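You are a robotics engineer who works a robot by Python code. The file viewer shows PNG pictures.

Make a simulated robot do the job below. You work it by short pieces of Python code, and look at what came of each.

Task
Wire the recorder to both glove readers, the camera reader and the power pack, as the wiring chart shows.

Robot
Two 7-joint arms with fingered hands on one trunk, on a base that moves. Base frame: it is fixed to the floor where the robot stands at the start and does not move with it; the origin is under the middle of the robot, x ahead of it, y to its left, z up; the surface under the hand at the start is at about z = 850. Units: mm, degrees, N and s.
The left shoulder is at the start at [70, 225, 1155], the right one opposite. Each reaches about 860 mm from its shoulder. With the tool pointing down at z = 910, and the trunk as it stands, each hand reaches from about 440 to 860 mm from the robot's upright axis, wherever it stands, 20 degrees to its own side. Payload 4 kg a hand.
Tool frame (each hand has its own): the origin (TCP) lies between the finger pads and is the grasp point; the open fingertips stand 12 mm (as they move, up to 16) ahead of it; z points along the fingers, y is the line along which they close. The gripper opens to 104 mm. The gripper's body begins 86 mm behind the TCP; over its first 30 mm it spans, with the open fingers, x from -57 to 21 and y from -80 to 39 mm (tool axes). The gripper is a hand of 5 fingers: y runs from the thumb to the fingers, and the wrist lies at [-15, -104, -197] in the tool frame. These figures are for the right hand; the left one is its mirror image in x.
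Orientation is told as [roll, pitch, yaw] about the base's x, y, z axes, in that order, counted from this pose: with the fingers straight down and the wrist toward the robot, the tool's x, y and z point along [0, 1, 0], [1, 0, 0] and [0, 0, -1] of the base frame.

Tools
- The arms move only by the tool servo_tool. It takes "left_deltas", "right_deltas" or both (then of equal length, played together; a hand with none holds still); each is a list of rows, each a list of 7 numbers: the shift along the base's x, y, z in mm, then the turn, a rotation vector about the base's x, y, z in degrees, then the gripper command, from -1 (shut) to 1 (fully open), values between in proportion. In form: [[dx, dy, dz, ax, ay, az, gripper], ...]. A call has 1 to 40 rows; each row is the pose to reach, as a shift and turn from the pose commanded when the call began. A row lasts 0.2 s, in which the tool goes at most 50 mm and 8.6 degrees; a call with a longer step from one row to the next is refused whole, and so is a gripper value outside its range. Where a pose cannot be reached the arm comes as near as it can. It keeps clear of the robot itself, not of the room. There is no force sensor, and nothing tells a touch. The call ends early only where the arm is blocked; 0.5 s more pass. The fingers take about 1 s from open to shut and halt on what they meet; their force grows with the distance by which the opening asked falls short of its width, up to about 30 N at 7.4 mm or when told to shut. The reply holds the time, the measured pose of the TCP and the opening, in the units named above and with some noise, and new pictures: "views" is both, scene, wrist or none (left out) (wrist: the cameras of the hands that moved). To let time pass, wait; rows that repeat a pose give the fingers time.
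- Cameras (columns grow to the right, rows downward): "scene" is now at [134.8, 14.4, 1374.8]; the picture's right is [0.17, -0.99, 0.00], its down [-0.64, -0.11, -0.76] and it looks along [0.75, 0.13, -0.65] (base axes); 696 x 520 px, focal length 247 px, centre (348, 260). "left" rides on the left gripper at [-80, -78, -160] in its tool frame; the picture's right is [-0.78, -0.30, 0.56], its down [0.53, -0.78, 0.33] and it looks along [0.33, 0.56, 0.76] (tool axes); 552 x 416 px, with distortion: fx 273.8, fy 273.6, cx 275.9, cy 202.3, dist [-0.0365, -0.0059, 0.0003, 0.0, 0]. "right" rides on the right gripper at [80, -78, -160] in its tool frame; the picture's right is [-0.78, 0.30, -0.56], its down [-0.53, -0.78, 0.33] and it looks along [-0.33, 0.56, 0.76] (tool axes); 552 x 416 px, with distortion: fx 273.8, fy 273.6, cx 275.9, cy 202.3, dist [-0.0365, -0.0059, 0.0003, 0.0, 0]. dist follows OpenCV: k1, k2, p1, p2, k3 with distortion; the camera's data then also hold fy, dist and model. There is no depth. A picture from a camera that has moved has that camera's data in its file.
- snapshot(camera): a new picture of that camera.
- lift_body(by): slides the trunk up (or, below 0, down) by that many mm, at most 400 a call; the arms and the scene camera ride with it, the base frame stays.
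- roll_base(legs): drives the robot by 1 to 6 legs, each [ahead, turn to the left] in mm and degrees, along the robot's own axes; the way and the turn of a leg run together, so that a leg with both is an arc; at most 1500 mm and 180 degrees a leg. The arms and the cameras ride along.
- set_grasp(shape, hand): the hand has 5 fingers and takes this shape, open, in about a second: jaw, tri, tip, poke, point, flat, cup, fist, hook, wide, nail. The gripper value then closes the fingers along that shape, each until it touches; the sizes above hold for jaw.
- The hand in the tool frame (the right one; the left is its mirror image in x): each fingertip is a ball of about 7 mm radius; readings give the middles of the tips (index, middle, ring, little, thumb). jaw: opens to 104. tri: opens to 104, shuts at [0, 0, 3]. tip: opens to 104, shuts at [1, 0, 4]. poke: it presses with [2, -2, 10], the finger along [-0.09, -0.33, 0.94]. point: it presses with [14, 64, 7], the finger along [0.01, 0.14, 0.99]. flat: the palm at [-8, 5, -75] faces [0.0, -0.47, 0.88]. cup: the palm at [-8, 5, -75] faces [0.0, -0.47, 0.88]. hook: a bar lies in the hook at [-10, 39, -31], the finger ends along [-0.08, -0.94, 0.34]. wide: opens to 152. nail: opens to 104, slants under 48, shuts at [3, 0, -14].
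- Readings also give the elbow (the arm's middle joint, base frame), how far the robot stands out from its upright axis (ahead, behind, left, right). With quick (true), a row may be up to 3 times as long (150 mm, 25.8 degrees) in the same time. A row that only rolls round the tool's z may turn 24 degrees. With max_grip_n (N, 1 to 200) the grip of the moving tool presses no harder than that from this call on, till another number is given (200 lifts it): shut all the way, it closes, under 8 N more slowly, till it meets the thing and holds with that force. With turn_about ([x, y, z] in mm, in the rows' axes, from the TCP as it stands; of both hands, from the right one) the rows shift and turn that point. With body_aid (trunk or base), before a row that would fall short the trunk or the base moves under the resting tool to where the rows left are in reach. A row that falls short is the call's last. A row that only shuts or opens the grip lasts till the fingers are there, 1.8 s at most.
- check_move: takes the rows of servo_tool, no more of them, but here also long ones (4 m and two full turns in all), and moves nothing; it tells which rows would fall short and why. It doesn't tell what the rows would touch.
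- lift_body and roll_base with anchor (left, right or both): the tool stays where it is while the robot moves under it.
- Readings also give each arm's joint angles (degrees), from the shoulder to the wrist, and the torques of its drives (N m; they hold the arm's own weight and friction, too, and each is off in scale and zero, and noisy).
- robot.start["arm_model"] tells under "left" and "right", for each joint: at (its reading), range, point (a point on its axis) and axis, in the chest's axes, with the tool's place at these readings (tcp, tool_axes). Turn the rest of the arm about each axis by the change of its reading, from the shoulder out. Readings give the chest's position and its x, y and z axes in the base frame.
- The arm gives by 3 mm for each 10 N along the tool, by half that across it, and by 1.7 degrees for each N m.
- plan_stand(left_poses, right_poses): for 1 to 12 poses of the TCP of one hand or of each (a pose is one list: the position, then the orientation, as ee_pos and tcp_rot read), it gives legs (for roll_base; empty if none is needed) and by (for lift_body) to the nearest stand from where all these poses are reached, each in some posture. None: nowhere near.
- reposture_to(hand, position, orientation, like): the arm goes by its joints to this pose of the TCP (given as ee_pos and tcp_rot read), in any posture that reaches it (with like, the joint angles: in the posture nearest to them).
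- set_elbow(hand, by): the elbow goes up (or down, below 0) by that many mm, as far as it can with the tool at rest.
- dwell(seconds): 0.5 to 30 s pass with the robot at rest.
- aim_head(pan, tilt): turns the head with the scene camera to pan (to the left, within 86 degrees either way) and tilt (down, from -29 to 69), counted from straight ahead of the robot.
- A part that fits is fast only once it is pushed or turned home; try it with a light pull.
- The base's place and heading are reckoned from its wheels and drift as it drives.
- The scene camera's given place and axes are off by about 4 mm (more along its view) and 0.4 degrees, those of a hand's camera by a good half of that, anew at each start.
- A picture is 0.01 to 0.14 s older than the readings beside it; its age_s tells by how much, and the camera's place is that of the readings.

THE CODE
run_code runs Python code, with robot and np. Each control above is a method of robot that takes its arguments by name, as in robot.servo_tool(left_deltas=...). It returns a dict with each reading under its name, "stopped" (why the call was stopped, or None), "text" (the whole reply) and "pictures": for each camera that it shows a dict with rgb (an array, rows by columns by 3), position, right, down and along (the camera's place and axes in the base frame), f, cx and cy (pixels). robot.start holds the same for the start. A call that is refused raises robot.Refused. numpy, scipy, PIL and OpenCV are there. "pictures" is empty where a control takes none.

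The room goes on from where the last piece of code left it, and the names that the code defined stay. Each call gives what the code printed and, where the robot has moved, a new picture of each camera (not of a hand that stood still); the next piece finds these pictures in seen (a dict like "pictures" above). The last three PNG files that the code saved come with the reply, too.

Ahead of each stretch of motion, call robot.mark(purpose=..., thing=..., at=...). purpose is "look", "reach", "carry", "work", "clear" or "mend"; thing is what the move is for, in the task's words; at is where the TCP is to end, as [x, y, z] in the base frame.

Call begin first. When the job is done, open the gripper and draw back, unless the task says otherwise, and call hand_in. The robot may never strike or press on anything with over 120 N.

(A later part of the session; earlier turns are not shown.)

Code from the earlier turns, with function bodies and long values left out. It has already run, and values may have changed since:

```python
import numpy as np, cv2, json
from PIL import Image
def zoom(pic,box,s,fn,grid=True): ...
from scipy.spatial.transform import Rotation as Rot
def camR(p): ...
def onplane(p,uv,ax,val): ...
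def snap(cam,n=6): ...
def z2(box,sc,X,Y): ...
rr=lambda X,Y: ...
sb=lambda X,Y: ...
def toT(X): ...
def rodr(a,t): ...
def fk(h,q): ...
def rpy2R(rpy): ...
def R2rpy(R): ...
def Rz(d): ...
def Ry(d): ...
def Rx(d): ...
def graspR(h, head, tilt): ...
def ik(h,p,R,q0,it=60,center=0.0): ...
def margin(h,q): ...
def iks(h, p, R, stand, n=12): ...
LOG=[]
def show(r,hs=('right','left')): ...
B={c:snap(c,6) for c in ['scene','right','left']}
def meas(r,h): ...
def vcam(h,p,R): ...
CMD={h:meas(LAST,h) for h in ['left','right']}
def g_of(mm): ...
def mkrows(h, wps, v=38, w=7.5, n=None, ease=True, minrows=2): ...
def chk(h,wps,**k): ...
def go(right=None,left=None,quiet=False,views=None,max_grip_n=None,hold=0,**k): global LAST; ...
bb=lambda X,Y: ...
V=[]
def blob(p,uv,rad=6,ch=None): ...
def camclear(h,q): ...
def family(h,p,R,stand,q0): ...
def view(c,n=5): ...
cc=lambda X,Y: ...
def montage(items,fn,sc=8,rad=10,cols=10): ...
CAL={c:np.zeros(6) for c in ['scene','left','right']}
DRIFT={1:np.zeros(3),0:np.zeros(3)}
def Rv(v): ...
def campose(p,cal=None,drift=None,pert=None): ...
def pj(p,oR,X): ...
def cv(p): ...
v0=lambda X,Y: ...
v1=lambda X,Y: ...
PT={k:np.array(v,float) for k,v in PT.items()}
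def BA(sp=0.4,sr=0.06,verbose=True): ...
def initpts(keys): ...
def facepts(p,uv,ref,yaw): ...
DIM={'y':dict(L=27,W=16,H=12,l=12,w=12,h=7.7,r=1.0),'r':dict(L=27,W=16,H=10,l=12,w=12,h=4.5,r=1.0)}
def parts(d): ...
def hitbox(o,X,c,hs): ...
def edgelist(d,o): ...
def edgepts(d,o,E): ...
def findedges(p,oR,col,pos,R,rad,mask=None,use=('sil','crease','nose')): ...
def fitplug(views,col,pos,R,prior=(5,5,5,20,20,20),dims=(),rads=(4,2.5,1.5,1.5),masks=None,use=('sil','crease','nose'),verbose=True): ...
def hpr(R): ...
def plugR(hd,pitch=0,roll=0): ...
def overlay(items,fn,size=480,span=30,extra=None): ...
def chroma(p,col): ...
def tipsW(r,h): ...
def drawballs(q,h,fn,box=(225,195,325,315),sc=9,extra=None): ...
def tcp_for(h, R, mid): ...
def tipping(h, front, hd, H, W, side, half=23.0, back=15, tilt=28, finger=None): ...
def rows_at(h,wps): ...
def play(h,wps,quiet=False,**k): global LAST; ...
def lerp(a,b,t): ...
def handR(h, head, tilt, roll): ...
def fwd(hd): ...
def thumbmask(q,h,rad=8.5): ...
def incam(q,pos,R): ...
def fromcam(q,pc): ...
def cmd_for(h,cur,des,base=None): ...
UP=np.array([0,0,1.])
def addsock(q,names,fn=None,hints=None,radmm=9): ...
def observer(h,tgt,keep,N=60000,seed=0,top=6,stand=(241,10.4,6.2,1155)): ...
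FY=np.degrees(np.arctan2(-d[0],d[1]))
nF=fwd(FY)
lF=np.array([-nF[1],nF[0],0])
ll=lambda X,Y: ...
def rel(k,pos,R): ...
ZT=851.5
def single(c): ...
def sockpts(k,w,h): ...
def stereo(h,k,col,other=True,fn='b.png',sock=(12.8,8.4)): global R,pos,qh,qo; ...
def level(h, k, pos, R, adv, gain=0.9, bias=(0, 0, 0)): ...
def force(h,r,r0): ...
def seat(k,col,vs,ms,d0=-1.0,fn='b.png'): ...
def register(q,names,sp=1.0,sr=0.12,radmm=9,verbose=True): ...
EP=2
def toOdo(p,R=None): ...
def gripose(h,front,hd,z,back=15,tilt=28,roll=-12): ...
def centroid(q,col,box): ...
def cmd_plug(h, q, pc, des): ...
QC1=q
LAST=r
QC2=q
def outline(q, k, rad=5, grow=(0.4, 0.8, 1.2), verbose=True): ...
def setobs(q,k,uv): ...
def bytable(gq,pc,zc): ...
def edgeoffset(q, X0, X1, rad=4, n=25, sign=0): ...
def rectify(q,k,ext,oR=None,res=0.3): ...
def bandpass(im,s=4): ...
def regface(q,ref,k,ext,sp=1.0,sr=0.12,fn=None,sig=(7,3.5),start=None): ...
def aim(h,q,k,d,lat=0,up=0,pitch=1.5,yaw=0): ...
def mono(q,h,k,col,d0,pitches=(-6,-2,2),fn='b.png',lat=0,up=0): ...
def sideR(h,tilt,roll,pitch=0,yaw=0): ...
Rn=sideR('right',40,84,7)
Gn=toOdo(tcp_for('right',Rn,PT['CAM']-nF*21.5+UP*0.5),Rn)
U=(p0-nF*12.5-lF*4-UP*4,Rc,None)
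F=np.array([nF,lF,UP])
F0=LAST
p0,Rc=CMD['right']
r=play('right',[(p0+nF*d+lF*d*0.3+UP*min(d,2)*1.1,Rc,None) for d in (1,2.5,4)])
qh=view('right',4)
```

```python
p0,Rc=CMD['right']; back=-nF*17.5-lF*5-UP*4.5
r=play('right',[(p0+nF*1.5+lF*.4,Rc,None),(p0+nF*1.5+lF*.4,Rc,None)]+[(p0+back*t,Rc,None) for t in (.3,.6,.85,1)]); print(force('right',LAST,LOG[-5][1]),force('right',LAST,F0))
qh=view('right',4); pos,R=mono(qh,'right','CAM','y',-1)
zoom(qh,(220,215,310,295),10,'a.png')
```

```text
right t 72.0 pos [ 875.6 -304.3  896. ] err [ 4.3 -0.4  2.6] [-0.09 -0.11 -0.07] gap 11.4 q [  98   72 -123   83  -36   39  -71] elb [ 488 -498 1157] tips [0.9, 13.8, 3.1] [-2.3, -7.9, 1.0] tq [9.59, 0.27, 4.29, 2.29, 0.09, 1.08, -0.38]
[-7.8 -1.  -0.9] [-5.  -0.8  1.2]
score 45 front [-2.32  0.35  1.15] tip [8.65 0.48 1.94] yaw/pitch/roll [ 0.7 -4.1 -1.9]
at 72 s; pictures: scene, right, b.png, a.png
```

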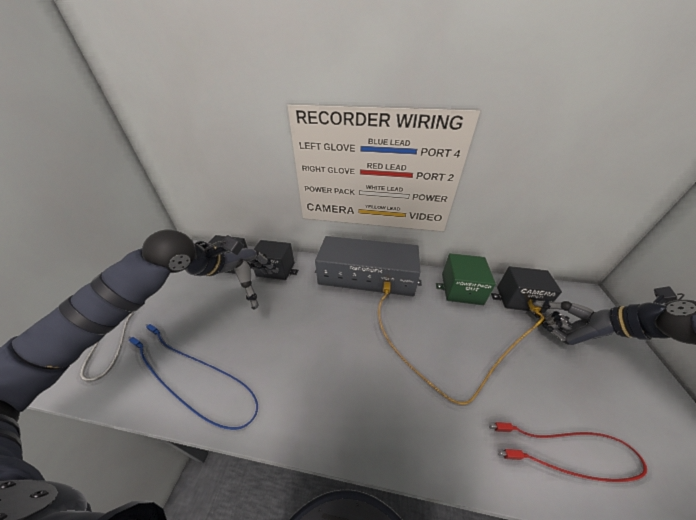

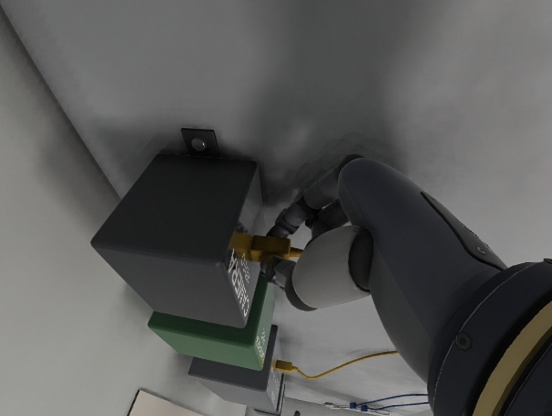

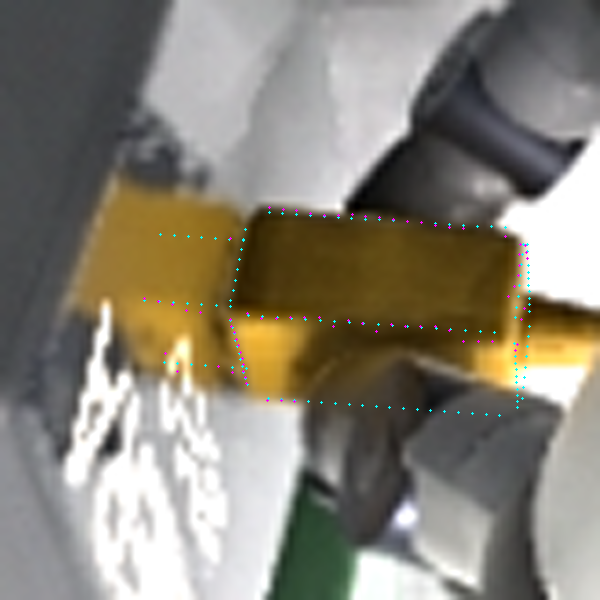

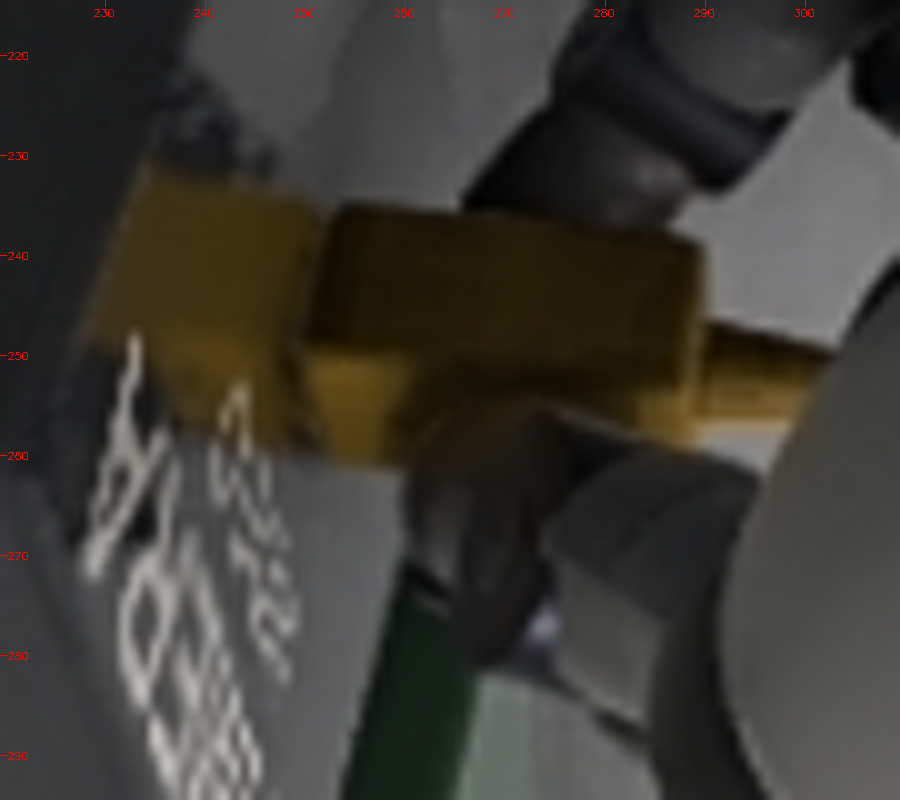

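```python
for q in [v for v in V if v['cam']=='right'][-4:]:
    print('t',q['rd']['time'],end=' ')
    regface(q,QC1,'CAM',(40,-40,20,38),sp=1.5,sig=(8,5),fn='a.png')
    mono(q,'right','CAM','y',-1)
```

```text
t 66.1 pert [ 0.26  0.46  0.87 -0.01 -0.01 -0.15] corr 0.933 sd [0.12 0.4  0.38 0.09 0.1  0.03]
score 65 front [-3.42 -0.73  0.87] tip [ 7.56 -0.93  1.51] yaw/pitch/roll [-1.  -3.3  0.3]
t 69.3 pert [-0.96 -1.23  1.41  0.09 -0.19 -0.27] corr 0.913 sd [0.11 0.43 0.4  0.09 0.1  0.03]
score 45 front [-1.2  -0.45  0.27] tip [ 9.79 -0.28  0.84] yaw/pitch/roll [ 0.9 -3.  -1.9]
t 70.5 pert [-1.49 -1.4   0.38  0.09 -0.17 -0.31] corr 0.885 sd [0.1  0.45 0.41 0.1  0.09 0.03]
score 41 front [-0.94 -0.4   0.83] tip [10.03 -0.02  1.4 ] yaw/pitch/roll [ 2.  -3.  -1.2]
t 72.0 pert [ 0.69 -2.32  0.54  0.01 -0.16 -0.14] corr 0.917 sd [0.1  0.4  0.39 0.09 0.1  0.03]
score 45 front [-0.79 -0.56  0.73] tip [10.18 -0.49  1.53] yaw/pitch/roll [ 0.3 -4.2 -1.9]
at 72 s; pictures: a.png, b.png
```

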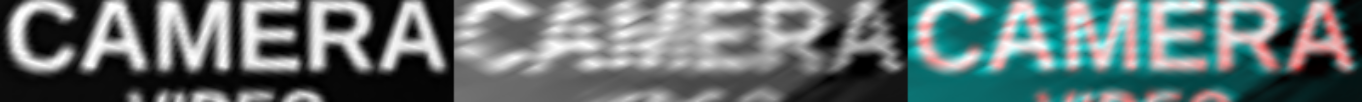

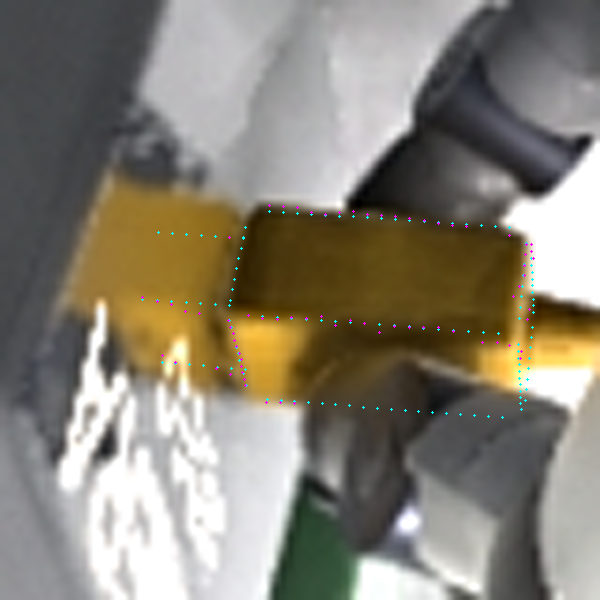

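```python
qv=[v for v in V if v['cam']=='right' and abs(v['rd']['time']-43.9)<.05][0]
ps,Rr,ED=fitplug([qv],'y',PT['vid'],plugR(FY,0,180),prior=(3,.3,.3,3,3,2),rads=(2.5,1.5,1.5),use=('sil','crease')); rel('vid',ps,Rr)
def protr(q,k,col,fn):
    # picture with marks where the body's rear corners lie when the plug is home (green) and 1 mm out (red)
    oR=campose(q); d=DIM[col]; c=pj(q,oR,PT[k]-nF*13)[0].astype(int); box=(max(0,c[0]-32),max(0,c[1]-24),c[0]+32,c[1]+24); sc=11
    im=q['rgbf'][box[1]:box[3],box[0]:box[2]]; im=np.clip(255*(im/np.percentile(im,99))**.7,0,255).astype(np.uint8); im=cv2.resize(im,None,fx=sc,fy=sc,interpolation=cv2.INTER_CUBIC)
    Rr=plugR(FY,0,180); o=Rr.T@(oR[0]-PT[k]); E=[e for e in edgelist(d,o) if e[0]==0]; X,_,_=edgepts(d,o,E)
    for u in pj(q,oR,X@Rr.T+PT[k]): cv2.circle(im,(int((u[0]-box[0]+.5)*sc),int((u[1]-box[1]+.5)*sc)),1,(0,255,0),-1)
    Image.fromarray(im).save(fn)
protr(qv,'vid','y','a.png'); protr(qh,'CAM','y','b.png')
```

```text
fit [856.44  63.72 891.44] hd/pitch/roll [   6.7    0.9 -179.2] n [98] med 0.19 sd [0.31 0.33 0.35 1.02 1.17 0.88] {}
front [-0.17  0.45  0.11] tip [10.82  0.64 -0.06] yaw/pitch/roll [1.  0.9 0.8]
at 72 s; pictures: a.png, b.png
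```

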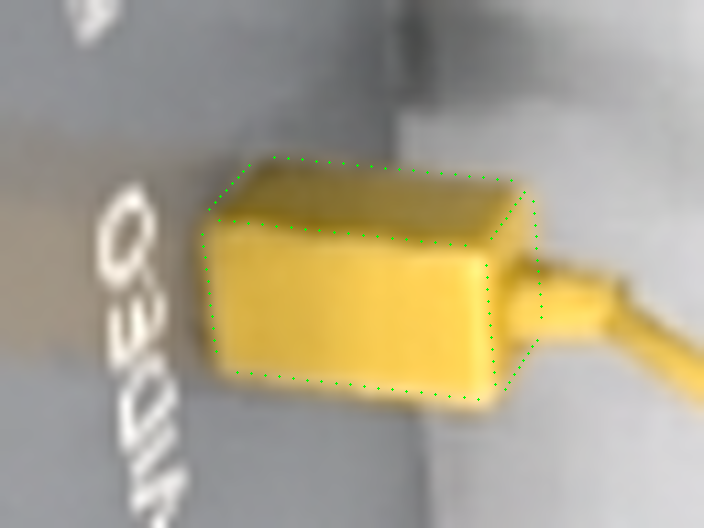

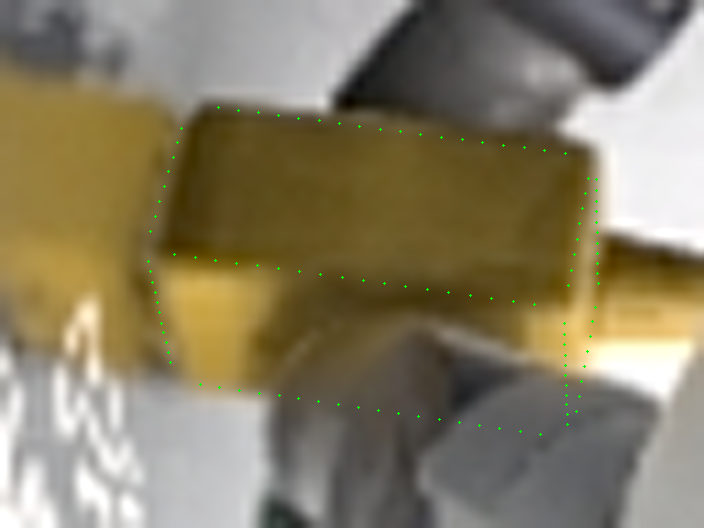

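```python
DIM['r']=dict(L=27.6,W=16.5,H=10,l=12,w=12,h=4.5,r=1.0)
vv=lambda X,Y:z2((0,105),12,X,Y)
print(onplane(cv(V[1]),vv(612,520),2,ZT+16),onplane(cv(V[1]),vv(280,505),2,ZT+16),onplane(cv(V[1]),vv(815,190),2,ZT+16),onplane(cv(V[1]),vv(515,175),2,ZT+16))
f1=onplane(cv(V[1]),vv(612,520),2,ZT+16); f2=onplane(cv(V[1]),vv(815,190),2,ZT+16)
vs=[V[1],V[2],B['right']]
R1=fitplug(vs,'r',np.r_[f1[:2],ZT+8.25],plugR(95,0,90),prior=(4,4,.5,3,3,8),dims=('L','W','H','w','h'))
R2_=fitplug(vs[:2],'r',np.r_[f2[:2],ZT+8.25],plugR(95,0,90),prior=(4,4,.5,3,3,8))
overlay([(v,'r',R1[0],R1[1],e) for v,e in zip(vs,R1[2])],'a.png')
def simpath(h,wps,q0,stand,n=12):
    Bm=Rz(stand[2]);o=np.array([stand[0],stand[1],stand[3]]); q=np.array(q0,float); prev=CMD[h]; out=[]
    for w in wps:
        for t in np.linspace(0,1,n)[1:]:
            p,R,_=lerp(prev,w,t); q,e=ik(h,Bm.T@(p-o),Bm.T@R,q); out.append(toT(Bm@fk(h,q)[2][3]+o))
        prev=w; print('  q',q.round(),'err',round(e,1),'elbow',out[-1].round(),'v range',np.min(out[-n+1:],0)[1].round(),np.max(out[-n+1:],0)[1].round(),'cam',round(camclear(h,q)[0]))
    return q
hd=hpr(R1[1])[0]; H=gripose('right',R1[0],hd,30)
for cz in (1255,1335):
    st=(241,10.4,6.2,cz); print(cz)
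    for m,q,e_ in iks('right',H[0],H[1],st,n=10): print(round(m),q.round(),toT(e_).round())
    q=simpath('right',[(np.array([800,-290,980.]),handR('right',20,30,45),None),H],LAST['right_joint angles'],st)
    for qq,e_ in family('right',H[0],H[1],st,q): print('    ',qq.round(),toT(e_).round())
```

```text
[ 584.365 -173.746  867.5  ] [ 591.152 -199.175  867.5  ] [ 545.998 -183.003  867.5  ] [ 552.588 -207.713  867.5  ]
fit [ 584.78 -173.03  859.82] hd/pitch/roll [101.6  -0.7  78.2] n [82, 61, 5] med 0.16 sd [0.16 0.37 0.24 1.53 0.83 0.93 0.78 0.29 0.32 0.52 0.51] {'L': np.float64(26.18), 'W': np.float64(13.13), 'H': np.float64(12.63), 'w': np.float64(9.61), 'h': np.float64(5.41)}
fit [ 546.5  -181.87  859.55] hd/pitch/roll [101.9   0.2  79.1] n [80, 65] med 0.2 sd [0.18 0.37 0.2  1.26 0.78 0.8 ] {}
1255
11 [ -27.   -5.   33.  133. -121.   78.  155.] [ 176. -220.  954.]
11 [ -51.   57.    8.  133. -141.   18. -145.] [ 186. -518. 1129.]
11 [-54.  67.   4. 133.   7. -14.  72.] [ 222. -545. 1163.]
11 [ -8.  89. -53. 133. -52. -25. 143.] [ 322. -569. 1233.]
11 [-35.   9.  25. 133.  62. -62. -16.] [ 139. -302.  980.]
11 [ 37.  89. -98. 133. -53. -25. 144.] [ 324. -569. 1235.]
8 [162.  91. 137. 133. 128.  24. -37.] [ 321. -569. 1232.]
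1 [  84.   -8.  145.  133.  -37. -114. -142.] [ 636. -206. 1202.]
  q [ 124.   73. -147.  106.  -90.   41.  -55.] err 0.0 elbow [ 409. -552. 1301.] v range -552.0 -534.0 cam 107
  q [  99.  100. -147.  133. -164.    9. -103.] err 35.4 elbow [ 271. -567. 1232.] v range -570.0 -559.0 cam 107
1335
25 [-30.  69. -28. 119. -50. -12. 127.] [ 263. -544. 1214.]
25 [-36.  11.  18. 119.  66. -50. -28.] [ 136. -310. 1064.]
25 [  5.  78. -71. 119. 114.  24. -29.] [ 327. -558. 1247.]
20 [ 10.  78. -76. 119. -66. -25. 152.] [ 332. -558. 1249.]
19 [ -40.   54.  -10.  119. -145.    9. -147.] [ 202. -506. 1173.]
  q [ 110.   67. -147.  100.  -94.   27.  -50.] err 0.0 elbow [ 448. -539. 1366.] v range -539.0 -512.0 cam 107
  q [ -39.   58.  -13.  119. -164.    8. -126.] err 0.0 elbow [ 214. -516. 1182.] v range -563.0 -516.0 cam 107
     [ -41.   48.   -5.  119. -126.   14. -170.] [ 182. -486. 1157.]
     [ -41.   53.   -8.  119. -138.   10. -156.] [ 196. -501. 1168.]
     [ -40.   55.  -11.  119. -151.    9. -141.] [ 206. -510. 1176.]
     [ -39.   58.  -13.  119. -164.    8. -126.] [ 214. -516. 1182.]
at 72 s; pictures: a.png
```

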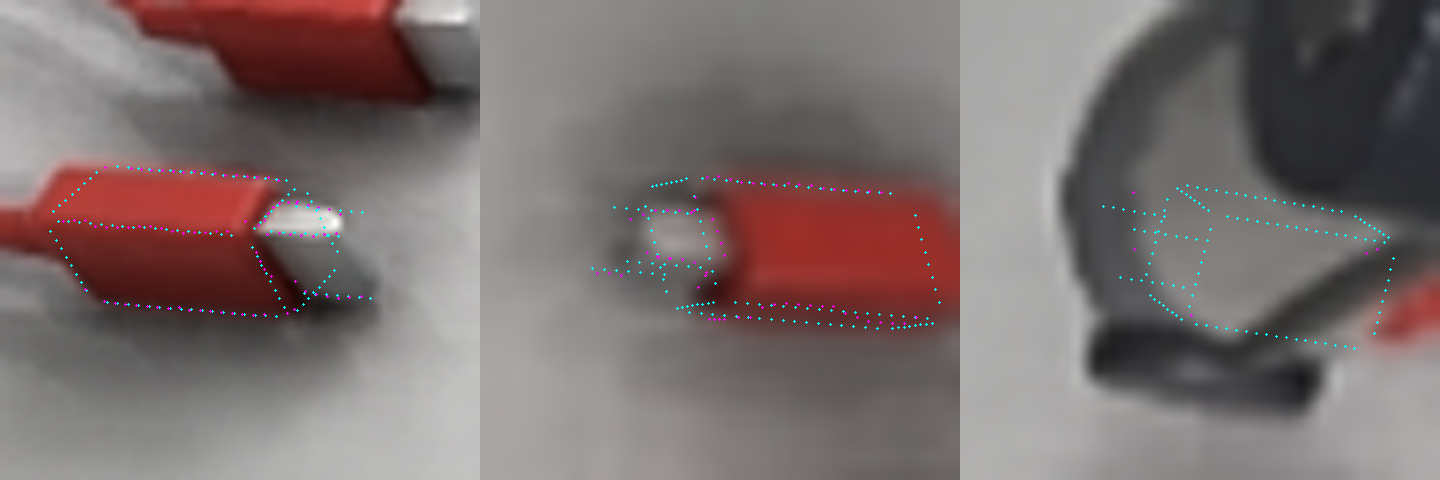

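```python
p0,Rc=CMD['right']; p0=p0+nF*4+UP*1.5
C2=(p0-Rc[:,2]*26+UP*5,Rc,g_of(28))
C3=(p0-nF*50-lF*5+UP*85,handR('right',20,32,50),g_of(28))
robot.mark(purpose='clear',thing='yellow plug in the camera reader socket',at=C3[0].tolist())
r=play('right',[(p0,Rc,None),(p0,Rc,g_of(26))])
C2b=(C2[0]+UP*35-nF*8,handR('right',8,36,72),None)
r=go(right=[C2,C2b,C3],v=22); print(r['stands out'])
qc=view('right')
robot.mark(purpose='reach',thing='red lead, recorder-end plug',at=H[0].tolist())
def roll(legs,anchor=None):
    global LAST,EP
    r=robot.roll_base(legs=legs,**({'anchor':anchor} if anchor else {})); LAST=r; show(r); print(r['stands out'])
    DRIFT[EP+1]=DRIFT[EP].copy(); EP+=1
    for h in CMD: CMD[h]=meas(r,h)
    return r
r=roll([[-170,0]],'left')
qr=view('right'); ql=view('left'); sc=view('scene')
regface(qc,QC1,'CAM',(40,-40,20,38),sp=1.5,sig=(8,5)); protr(qc,'CAM','y','a.png')
```

```text
right t 73.7 pos [ 875.9 -304.7  896.4] err [ 0.7 -1.2  1.5] [-0.11  0.02  0.13] gap 25.9 q [  98   71 -123   82  -36   40  -71] elb [ 488 -498 1162] tips [-0.1, 20.6, 3.9] [-0.3, -21.6, 3.6] tq [13.01, -1.83, 6.79, 0.85, 0.51, -0.35, -0.2]
right t 76.7 pos [ 826.4 -313.6  980.1] err [ 0.4 -0.1  0.2] [-0.04  0.12 -0.45] gap 27.5 q [ 118   79 -121   99  -79   60  -64] elb [ 447 -515 1185]
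[588.0, 270.0, 594.0, 610.0]
t 80.9 stopped None base [75.6, -11.6, 6.4] chest [78.9, -7.8, 1155.0]
right [664.8, -328.4, 979.1] [31.8, 50.0, -70.3] gap 27.5 q [117.8, 78.8, -120.7, 99.0, -79.2, 60.3, -64.1] elb [287.3, -534.7, 1182.3] 
   tips [[-0.1, 20.6, 3.9], [-8.6, -4.2, -47.2], [-25.4, -7.2, -55.3], [-35.8, -8.3, -61.3], [0.5, -21.5, 2.6]] tq [11.26, -6.31, 7.4, 0.7, 0.15, -0.55, -0.23]
left [723.9, 349.5, 938.8] [-19.9, 0.0, 8.2] gap 103.7 q [53.2, 38.7, -30.4, 77.6, 57.0, -71.8, 24.5] elb [319.9, 444.7, 1009.2] 
   tips [[-6.1, 58.1, 3.1], [11.7, 59.1, 4.3], [27.5, 59.8, -0.3], [42.9, 57.0, -18.6], [-0.1, -59.5, 1.7]] tq [17.8, 3.69, 5.72, 3.69, 0.05, 0.97, -0.11]
[758.0, 270.0, 500.0, 610.0]
pert [ 1.63 -0.37  0.16 -0.03  0.07 -0.03] corr 0.89 sd [0.13 0.46 0.58 0.11 0.04 0.05]
at 81 s; pictures: scene, right, a.png
```

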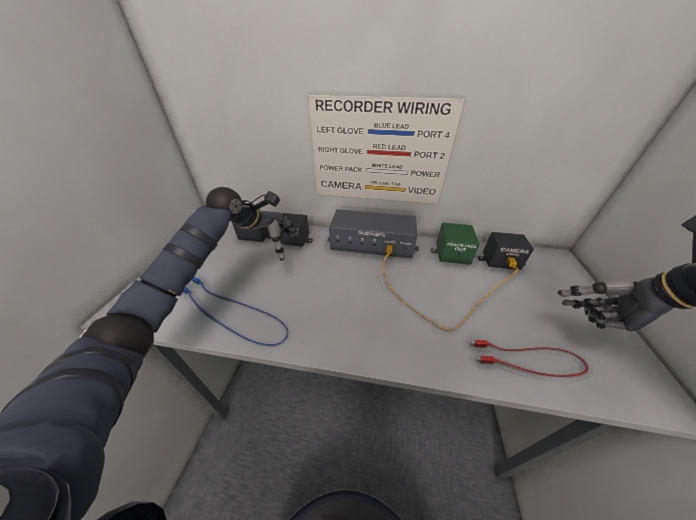

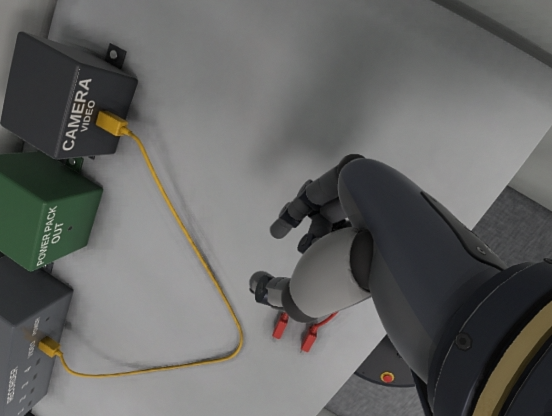

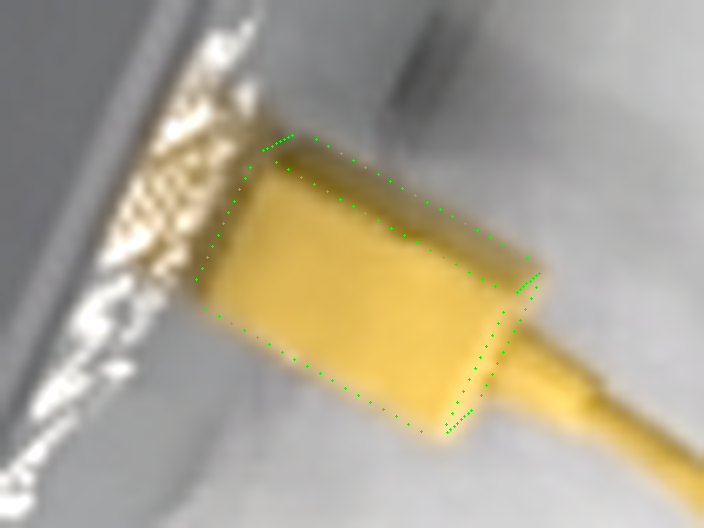

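```python
addsock(ql,['p1','p2','p3','p4']); addsock(sc,['p1','p2','p3','p4'])
print(pj(qr,campose(qr),np.array([PT[k] for k in ['PP','pow','p4','p3','p2']])))
addsock(qr,['PP'],'c.png')
BA(verbose=False); print(DRIFT, qr['pert'])
regface(qr,QC1,'CAM',(40,-40,18,38),sp=1.0,sig=(6,4))
for q in (qc,qr):
    ps,Rr,ED=fitplug([q],'y',PT['CAM'],plugR(FY,0,180),prior=(3,.3,.3,3,3,2),rads=(2.5,1.5,1.5),use=('sil','crease')); rel('CAM',ps,Rr)
protr(qr,'CAM','y','a.png')
zoom(qc,(150,180,300,320),8,'b.png')
```

```text
p1 pred [384.1 132.8] seen [381.6 132.9]
p2 pred [421.6 118.4] seen [418.7 118.5]
p3 pred [458.7 104.1] seen [455.8 104.3]
p4 pred [495.6  90.1] seen [492.6  90.3]
p1 pred [338.1 241.3] seen [337.4 240.8]
p2 pred [350.  242.5] seen [349.4 242. ]
p3 pred [362.  243.8] seen [361.6 243.2]
p4 pred [374.3 245. ] seen [373.6 244.4]
[[ 71.289 228.343]
 [ 47.928 318.896]
 [ 38.039 361.424]
 [ 34.792 376.383]
 [ 31.944 390.122]]
PP pred [ 71.3 228.3] seen [ 69.7 228. ]
{1: array([0., 0., 0.]), 0: array([-4.266, -2.776,  0.114]), 2: array([-0.102,  0.205,  0.025]), 3: array([-1.837, -1.766, -0.1  ])} [-0.055  0.107  0.066  0.018  0.     0.014]
pert [-0.75 -0.26  0.47  0.08 -0.01 -0.01] corr 0.996 sd [0.39 0.53 0.46 0.09 0.05 0.08]
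fit [ 893.15 -299.63  891.21] hd/pitch/roll [  5.9  -4.3 178.5] n [100] med 0.17 sd [0.23 0.23 0.3  1.14 2.19 0.96] {}
front [-0.76  0.54 -0.04] tip [10.21  0.56  0.79] yaw/pitch/roll [ 0.1 -4.3 -1.5]
fit [ 893.9  -299.65  891.33] hd/pitch/roll [  6.3  -3.6 178.9] n [98] med 0.11 sd [0.39 0.26 0.33 1.1  0.93 0.66] {}
front [-0.02  0.44  0.08] tip [10.96  0.54  0.77] yaw/pitch/roll [ 0.5 -3.6 -1.1]
at 81 s; pictures: c.png, a.png, b.png
```

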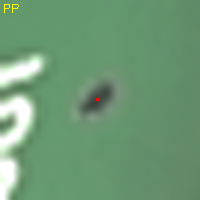

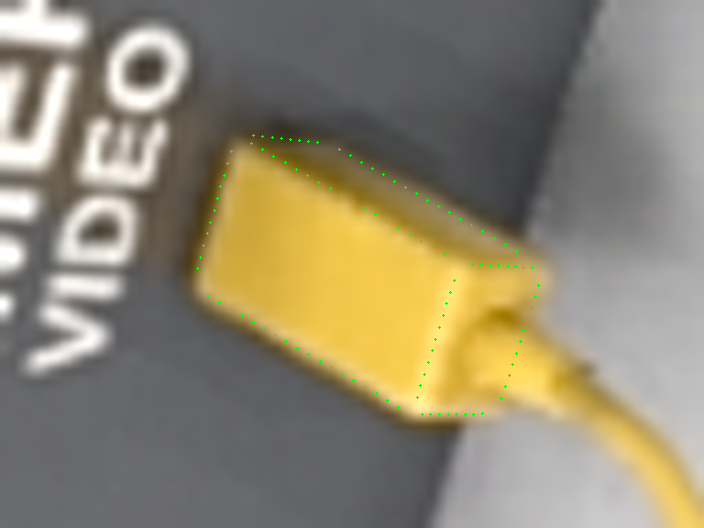

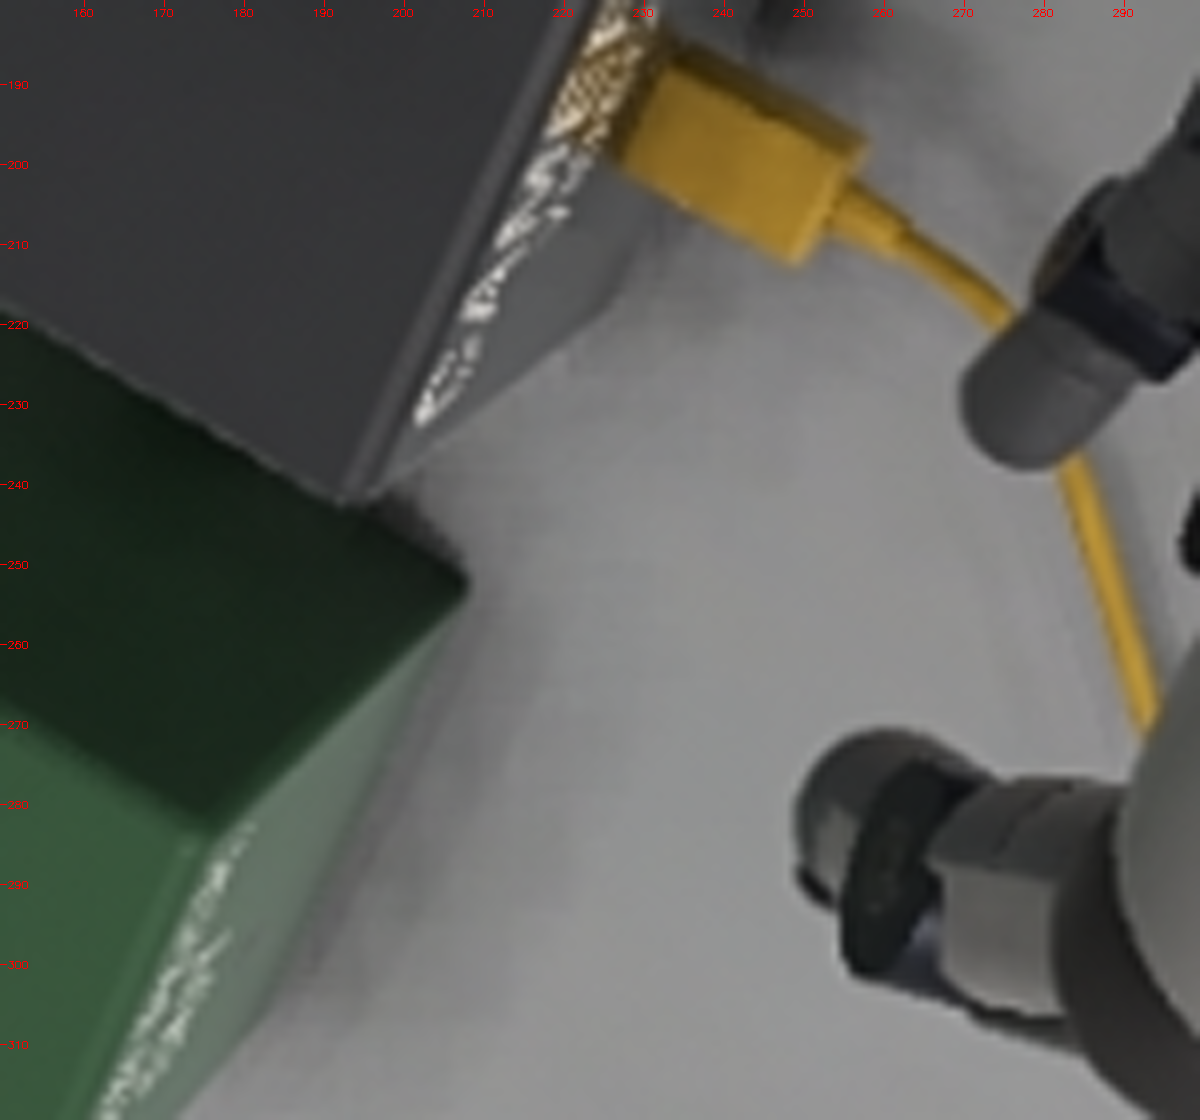

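```python
out=[]
def fitseat(qs,k,col,pr=(3,.3,.3,3,4,2)):
    ps,Rr,ED=fitplug(qs,col,PT[k],plugR(FY,0,180),prior=pr,rads=(2.5,1.5,1.5),use=('sil','crease'),verbose=False); rel(k,ps,Rr); return [(q,col,ps,Rr,e) for q,e in zip(qs,ED)]
out+=fitseat([qr],'vid','y'); out+=fitseat([QC1],'vid','y'); out+=fitseat([QC2],'vid','y')
overlay(out,'a.png',span=26)
fitseat([qv,qr,QC1],'vid','y'); o=fitseat([qc,qr],'CAM','y'); overlay(o,'b.png',size=600,span=26)
```

```text
front [-1.41  0.17  1.04] tip [9.58 0.68 1.01] yaw/pitch/roll [2.7 0.1 2.1]
front [0.11 3.59 0.11] tip [11.11  3.6   0.25] yaw/pitch/roll [ 0.  -0.8  2.3]
front [ 0.09 -0.01  0.8 ] tip [11.09  0.04  0.8 ] yaw/pitch/roll [ 0.2 -0.   3.1]
front [-0.82  0.02  1.17] tip [10.18  0.3   1.12] yaw/pitch/roll [1.4 0.2 1.8]
front [-0.96  0.16  1.11] tip [10.02  0.31  1.74] yaw/pitch/roll [ 0.8 -3.3 -1.4]
at 81 s; pictures: a.png, b.png
```

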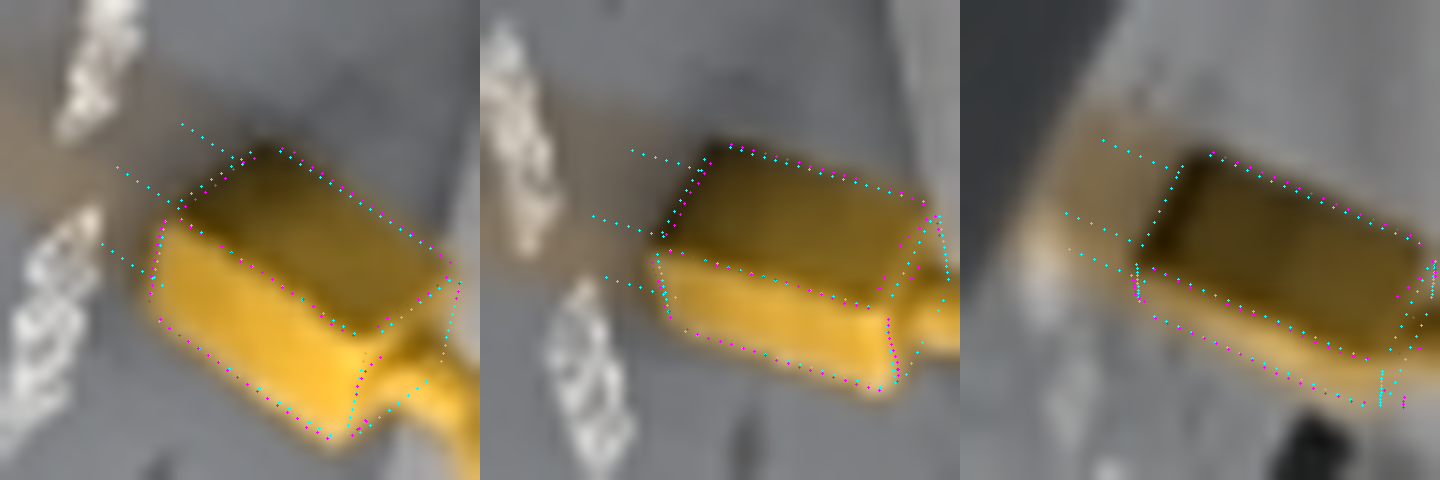

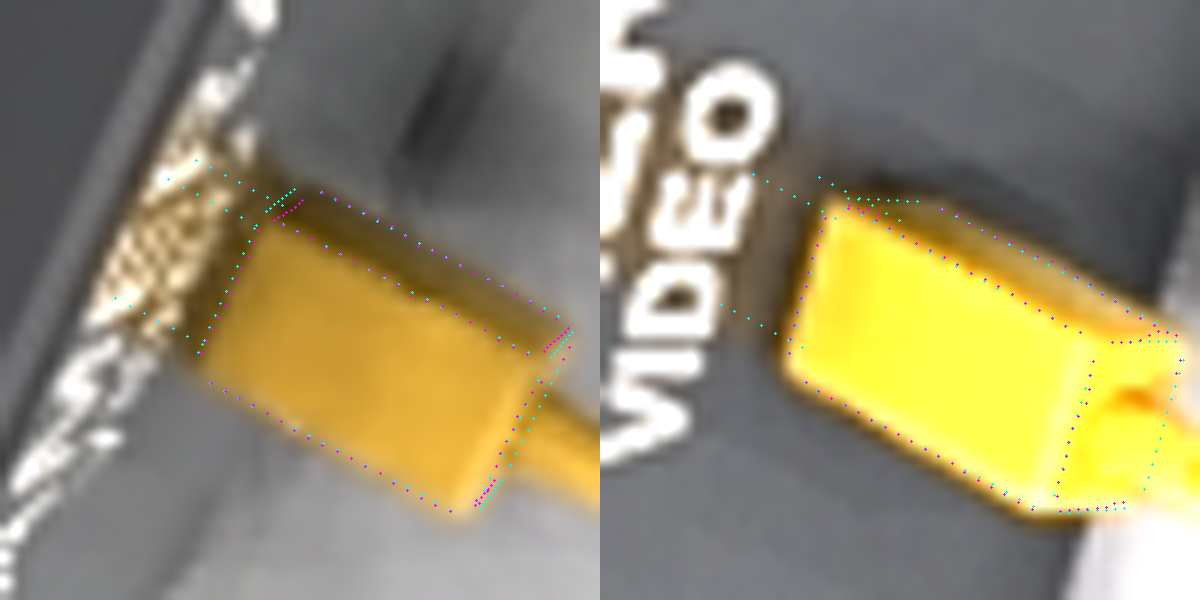

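```python
DIM['r']=dict(L=27.6,W=16.5,H=11,l=12,w=12,h=4.6,r=1.0)
vs=[V[1],qr]
R1=fitplug(vs,'r',[584.4,-173.7,ZT+8.25],plugR(103,0,90),prior=(3,3,.3,3,.5,.5),rads=(2.5,1.5,1.5))
overlay([(v,'r',R1[0],R1[1],e) for v,e in zip(vs,R1[2])],'a.png')
hd=hpr(R1[1])[0]; H=gripose('right',R1[0],hd,32,tilt=33)
def stand(): 
    c=LAST['chest position']; a=LAST['chest axes'][0]; return (c[0],c[1],np.degrees(np.arctan2(a[1],a[0])),c[2])
M=(np.array([615,-240,955.]),handR('right',65,32,15),None)
q=simpath('right',[M,H],LAST['right_joint angles'],stand())
chk('right',[M,H+(g_of(24),)])
```

```text
fit [ 583.12 -174.54  857.6 ] hd/pitch/roll [104.3   2.4  92. ] n [92, 85] med 0.38 sd [0.19 0.42 0.31 0.91 0.63 1.02] {}
  q [ 117.   78. -123.  121. -109.   50.  -85.] err 0.3 elbow [ 231. -560. 1183.] v range -561.0 -560.0 cam 107
  q [ 104.   78. -133.  118. -129.    6. -113.] err 0.0 elbow [ 234. -560. 1161.] v range -563.0 -560.0 cam 107
16 rows: every row is in reach
right fingertips at the last pose, as now bent (base frame): [[608.0, -183.0, 888.0], [586.0, -226.0, 920.0], [588.0, -244.0, 918.0], [590.0, -256.0, 917.0], [568.0, -195.0, 880.0]]
at 81 s; pictures: scene, a.png
```

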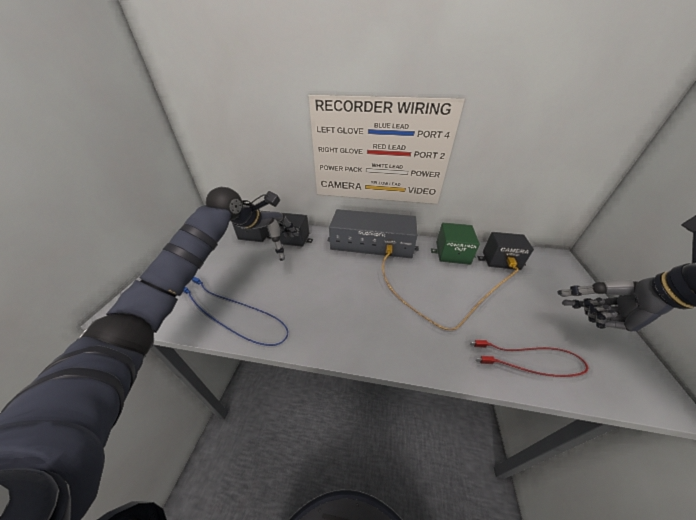

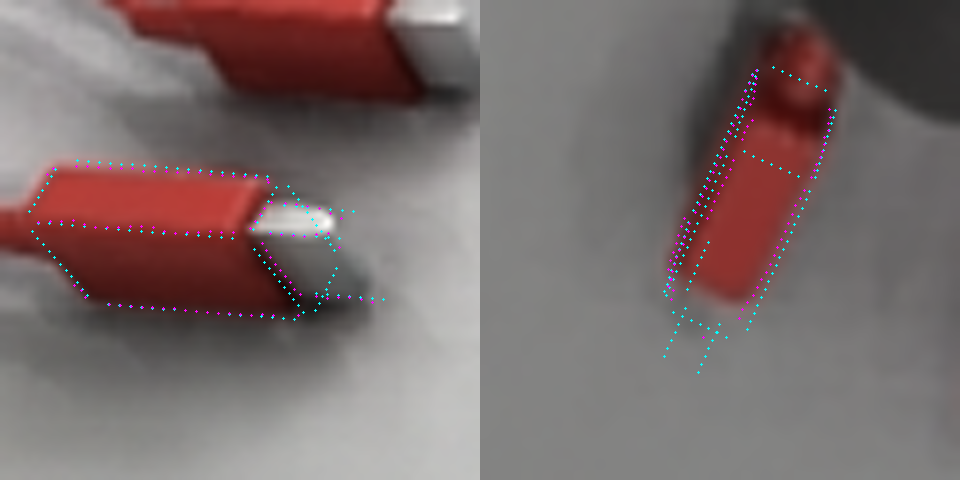

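```python
robot.mark(purpose='reach',thing='red lead, recorder-end plug',at=gripose('right',R1[0],hd,11,tilt=33)[0].tolist())
r=robot.set_elbow(hand='right',by=-130); LAST=r; print(r['stands out'],r['right_elbow'],r['right_joint angles'])
H=gripose('right',R1[0]-fwd(hd)*2,hd,32,tilt=33)
q=simpath('right',[M,H],LAST['right_joint angles'],stand())
r=go(right=[M,H+(g_of(24),)]); print(r['stands out'])
q=view('right'); QH=q; drawballs(q,'right','a.png')
DIM['r']=dict(L=26,W=16,H=9,l=12,w=12,h=4.6,r=1.0)
pos,R,ED=fitplug([q],'r',R1[0]*[1,1,0]+[0,0,ZT+8]-fwd(hd)*2,plugR(hd,0,90),prior=(3,3,.15,3,1,3),dims=('L','W','H','w','h'))
overlay([(q,'r',pos,R,ED[0])],'b.png',size=700)
```

```text
[758.0, 270.0, 499.0, 600.0] [296.1, -514.9, 1057.5] [34.8, 67.6, -17.7, 99.0, -99.6, 85.6, -63.9]
  q [  30.   69.  -24.  120. -116.   73.  -96.] err 0.2 elbow [ 229. -544. 1053.] v range -544.0 -542.0 cam 107
  q [  12.   74.  -28.  118. -104.   27. -150.] err 0.1 elbow [ 188. -553. 1057.] v range -554.0 -546.0 cam 107
right t 87.4 pos [ 588.3 -193.8  887. ] err [-1.2 -1.6  0.6] [-0.19 -0.05 -0.03] gap 23.9 q [  14   75  -31  118 -104   25 -148] elb [ 245 -534 1064]
[758.0, 270.0, 499.0, 617.0]
fit [ 586.03 -177.44  859.5 ] hd/pitch/roll [104.5  -2.2  92.8] n [65] med 0.06 sd [0.33 0.25 0.15 5.   0.97 1.59 0.5  2.04 0.6  1.44 0.55] {'L': np.float64(27.25), 'W': np.float64(16.9), 'H': np.float64(8.99), 'w': np.float64(10.08), 'h': np.float64(5.07)}
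at 87 s; pictures: scene, right, a.png, b.png
```

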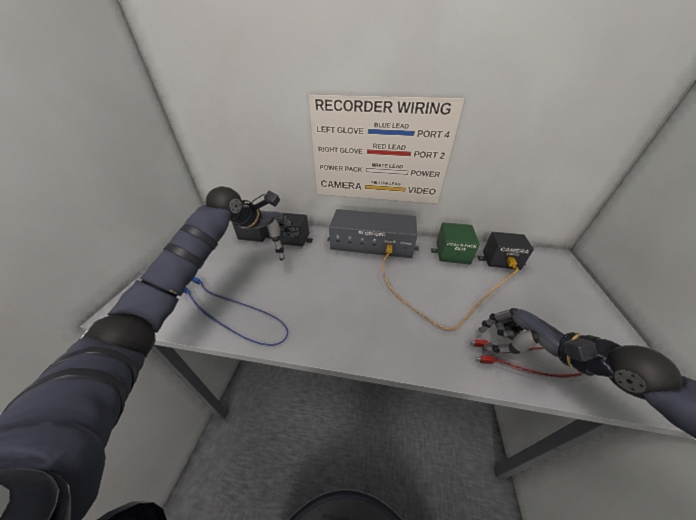

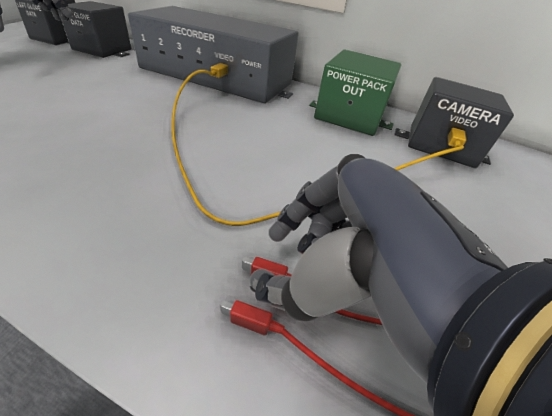

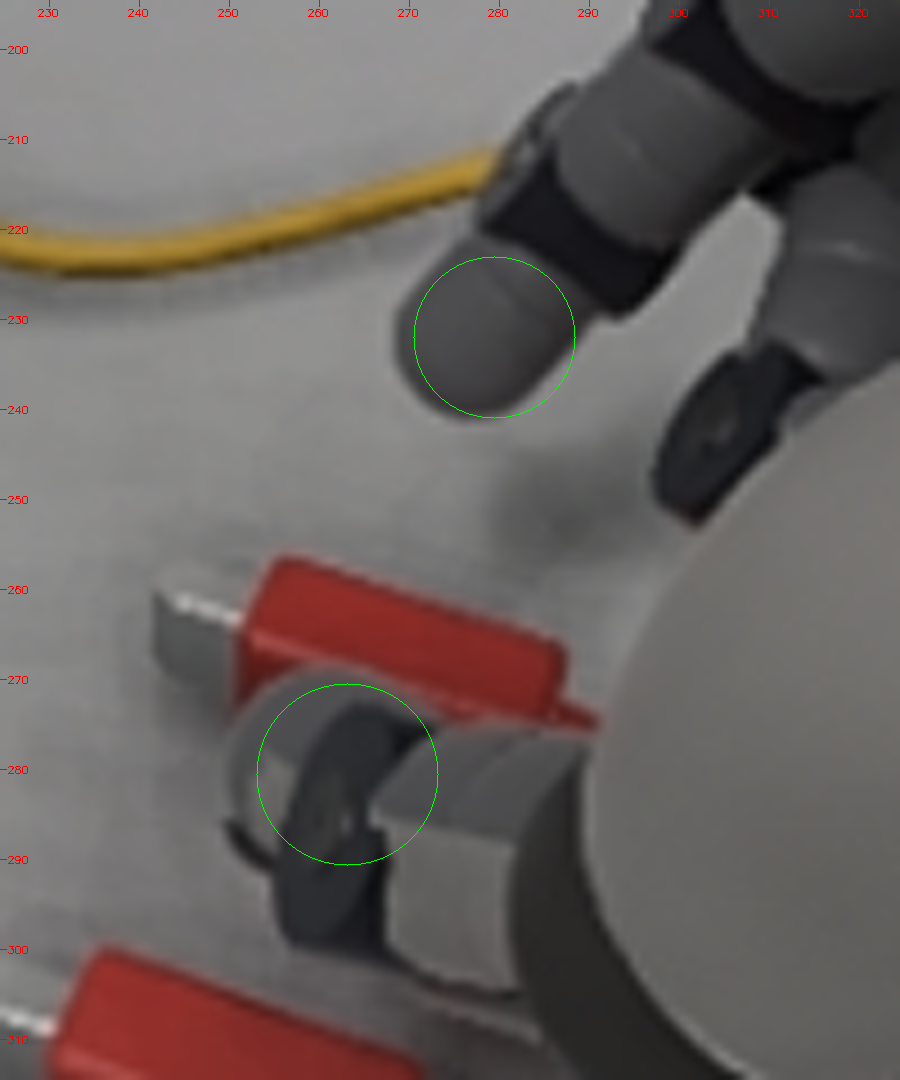

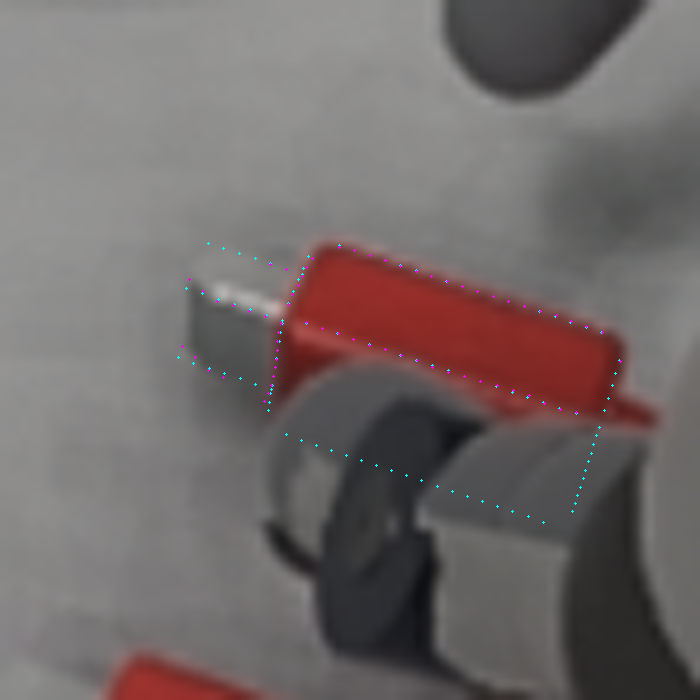

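```python
p2_,R2b,ED=fitplug([QH],'r',[547,-186,ZT+8.2],plugR(104,0,90),prior=(3,3,.15,3,.7,2),dims=('L','W','H','w','h'))
overlay([(QH,'r',p2_,R2b,ED[0])],'b.png',size=600)
DIM['r'].update(L=27.2,W=16.5,H=9,l=9,w=12,h=4.7); DIM['b']=DIM['r']
def meanmount(h):
    T_=[];Q=[]
    for v in V:
        if v['cam']==h and 'rd' in v: p,R=meas(v['rd'],h); T_.append(R.T@(v['position']-p)); Q.append(R.T@camR(v))
    return np.mean(T_,0),Rot.from_matrix(np.array(Q)).mean().as_matrix(),np.std(T_,0)
MT={h:meanmount(h) for h in ('left','right')}; print(MT)
def handpose(q):
    # the hand's pose in the world, from its camera's pose
    h=q['cam']; o,C=campose(q); m=CAL[h]; Craw=C@Rv(m[3:]).T; o=o-Craw@m[:3]; R=Craw@MT[h][1].T; return o-R@MT[h][0],R
def cmd_hand(q,des): return cmd_for(q['cam'],toOdo(*handpose(q)),toOdo(*des),base=q['cmd'][q['cam']])
def gripW(h,front,hd,z=9.8,back=16,tilt=35,roll=-11,skew=5,lat=1.0):
    sg=1 if h=='right' else -1; R=handR(h,hd-sg*skew,tilt,roll); f=fwd(hd); l=np.array([-f[1],f[0],0])
    return tcp_for(h,R,np.r_[front[:2],ZT+z]-f*back-sg*l*lat),R
pos,R,ED=fitplug([QH],'r',pos*[1,1,0]+[0,0,ZT+8.25],R,prior=(3,3,.15,3,.7,2))
G=cmd_hand(QH,gripW('right',pos,hpr(R)[0])); print(G[0],handpose(QH)[0],CMD['right'][0])
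r=play('right',[lerp(CMD['right'],G,.4)[:2]+(g_of(21),),lerp(CMD['right'],G,.8)[:2]+(g_of(17),),G+(g_of(16),),G+(-1.0,)],max_grip_n=22)
GQ=view('right'); drawballs(GQ,'right','a.png')
pos,R,ED=fitplug([GQ],'r',pos,R,prior=(4,4,.3,6,3,8),masks=[thumbmask(GQ,'right')])
overlay([(GQ,'r',pos,R,ED[0])],'c.png',size=600); HELD=incam(GQ,pos,R); hp=handpose(GQ); print(HELD[0],'in tool',hp[1].T@(pos-hp[0]),r['stands out'])
```

```text
fit [ 547.65 -186.96  859.7 ] hd/pitch/roll [102.3   1.4  89.2] n [103] med 0.05 sd [0.11 0.17 0.15 1.88 0.81 1.79 0.28 1.37 0.2  1.26 0.27] {'L': np.float64(26.95), 'W': np.float64(16.43), 'H': np.float64(10.22), 'w': np.float64(11.76), 'h': np.float64(4.8)}
{'left': (array([ -80.534,  -78.539, -158.426]), array([[-0.776,  0.535,  0.334],
       [-0.296, -0.777,  0.556],
       [ 0.556,  0.333,  0.762]]), array([0.895, 0.57 , 0.874])), 'right': (array([  80.731,  -78.074, -159.387]), array([[-0.776, -0.535, -0.334],
       [ 0.296, -0.777,  0.556],
       [-0.557,  0.333,  0.761]]), array([0.84 , 0.595, 0.805]))}
fit [ 585.85 -177.53  859.75] hd/pitch/roll [104.8  -2.   93. ] n [61] med 0.09 sd [0.22 0.2  0.15 1.31 0.8  1.16] {}
[ 593.531 -193.669  862.283] [ 586.8   -193.87   888.139] [ 589.521 -192.181  886.351]
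right t 89.1 pos [ 591.5 -194.3  865.4] err [-2.  -0.6  3.1] [0.09 0.11 0.11] gap 14.4 q [  11   73  -31  117 -111   23 -142] elb [ 246 -529 1052] tips [2.0, 10.0, 3.7] [1.9, -9.9, 1.0] tq [7.53, 11.43, 5.49, 3.54, -0.24, -0.66, -0.3]
fit [ 585.55 -178.39  859.78] hd/pitch/roll [103.4  -0.5  89. ] n [46] med 0.26 sd [0.3  0.25 0.3  2.08 1.64 1.68] {}
[-19.598  35.921 200.246] in tool [12.639 -1.665 13.792] [757.0, 270.0, 499.0, 613.0]
at 89 s; pictures: scene, right, b.png, a.png, c.png
```

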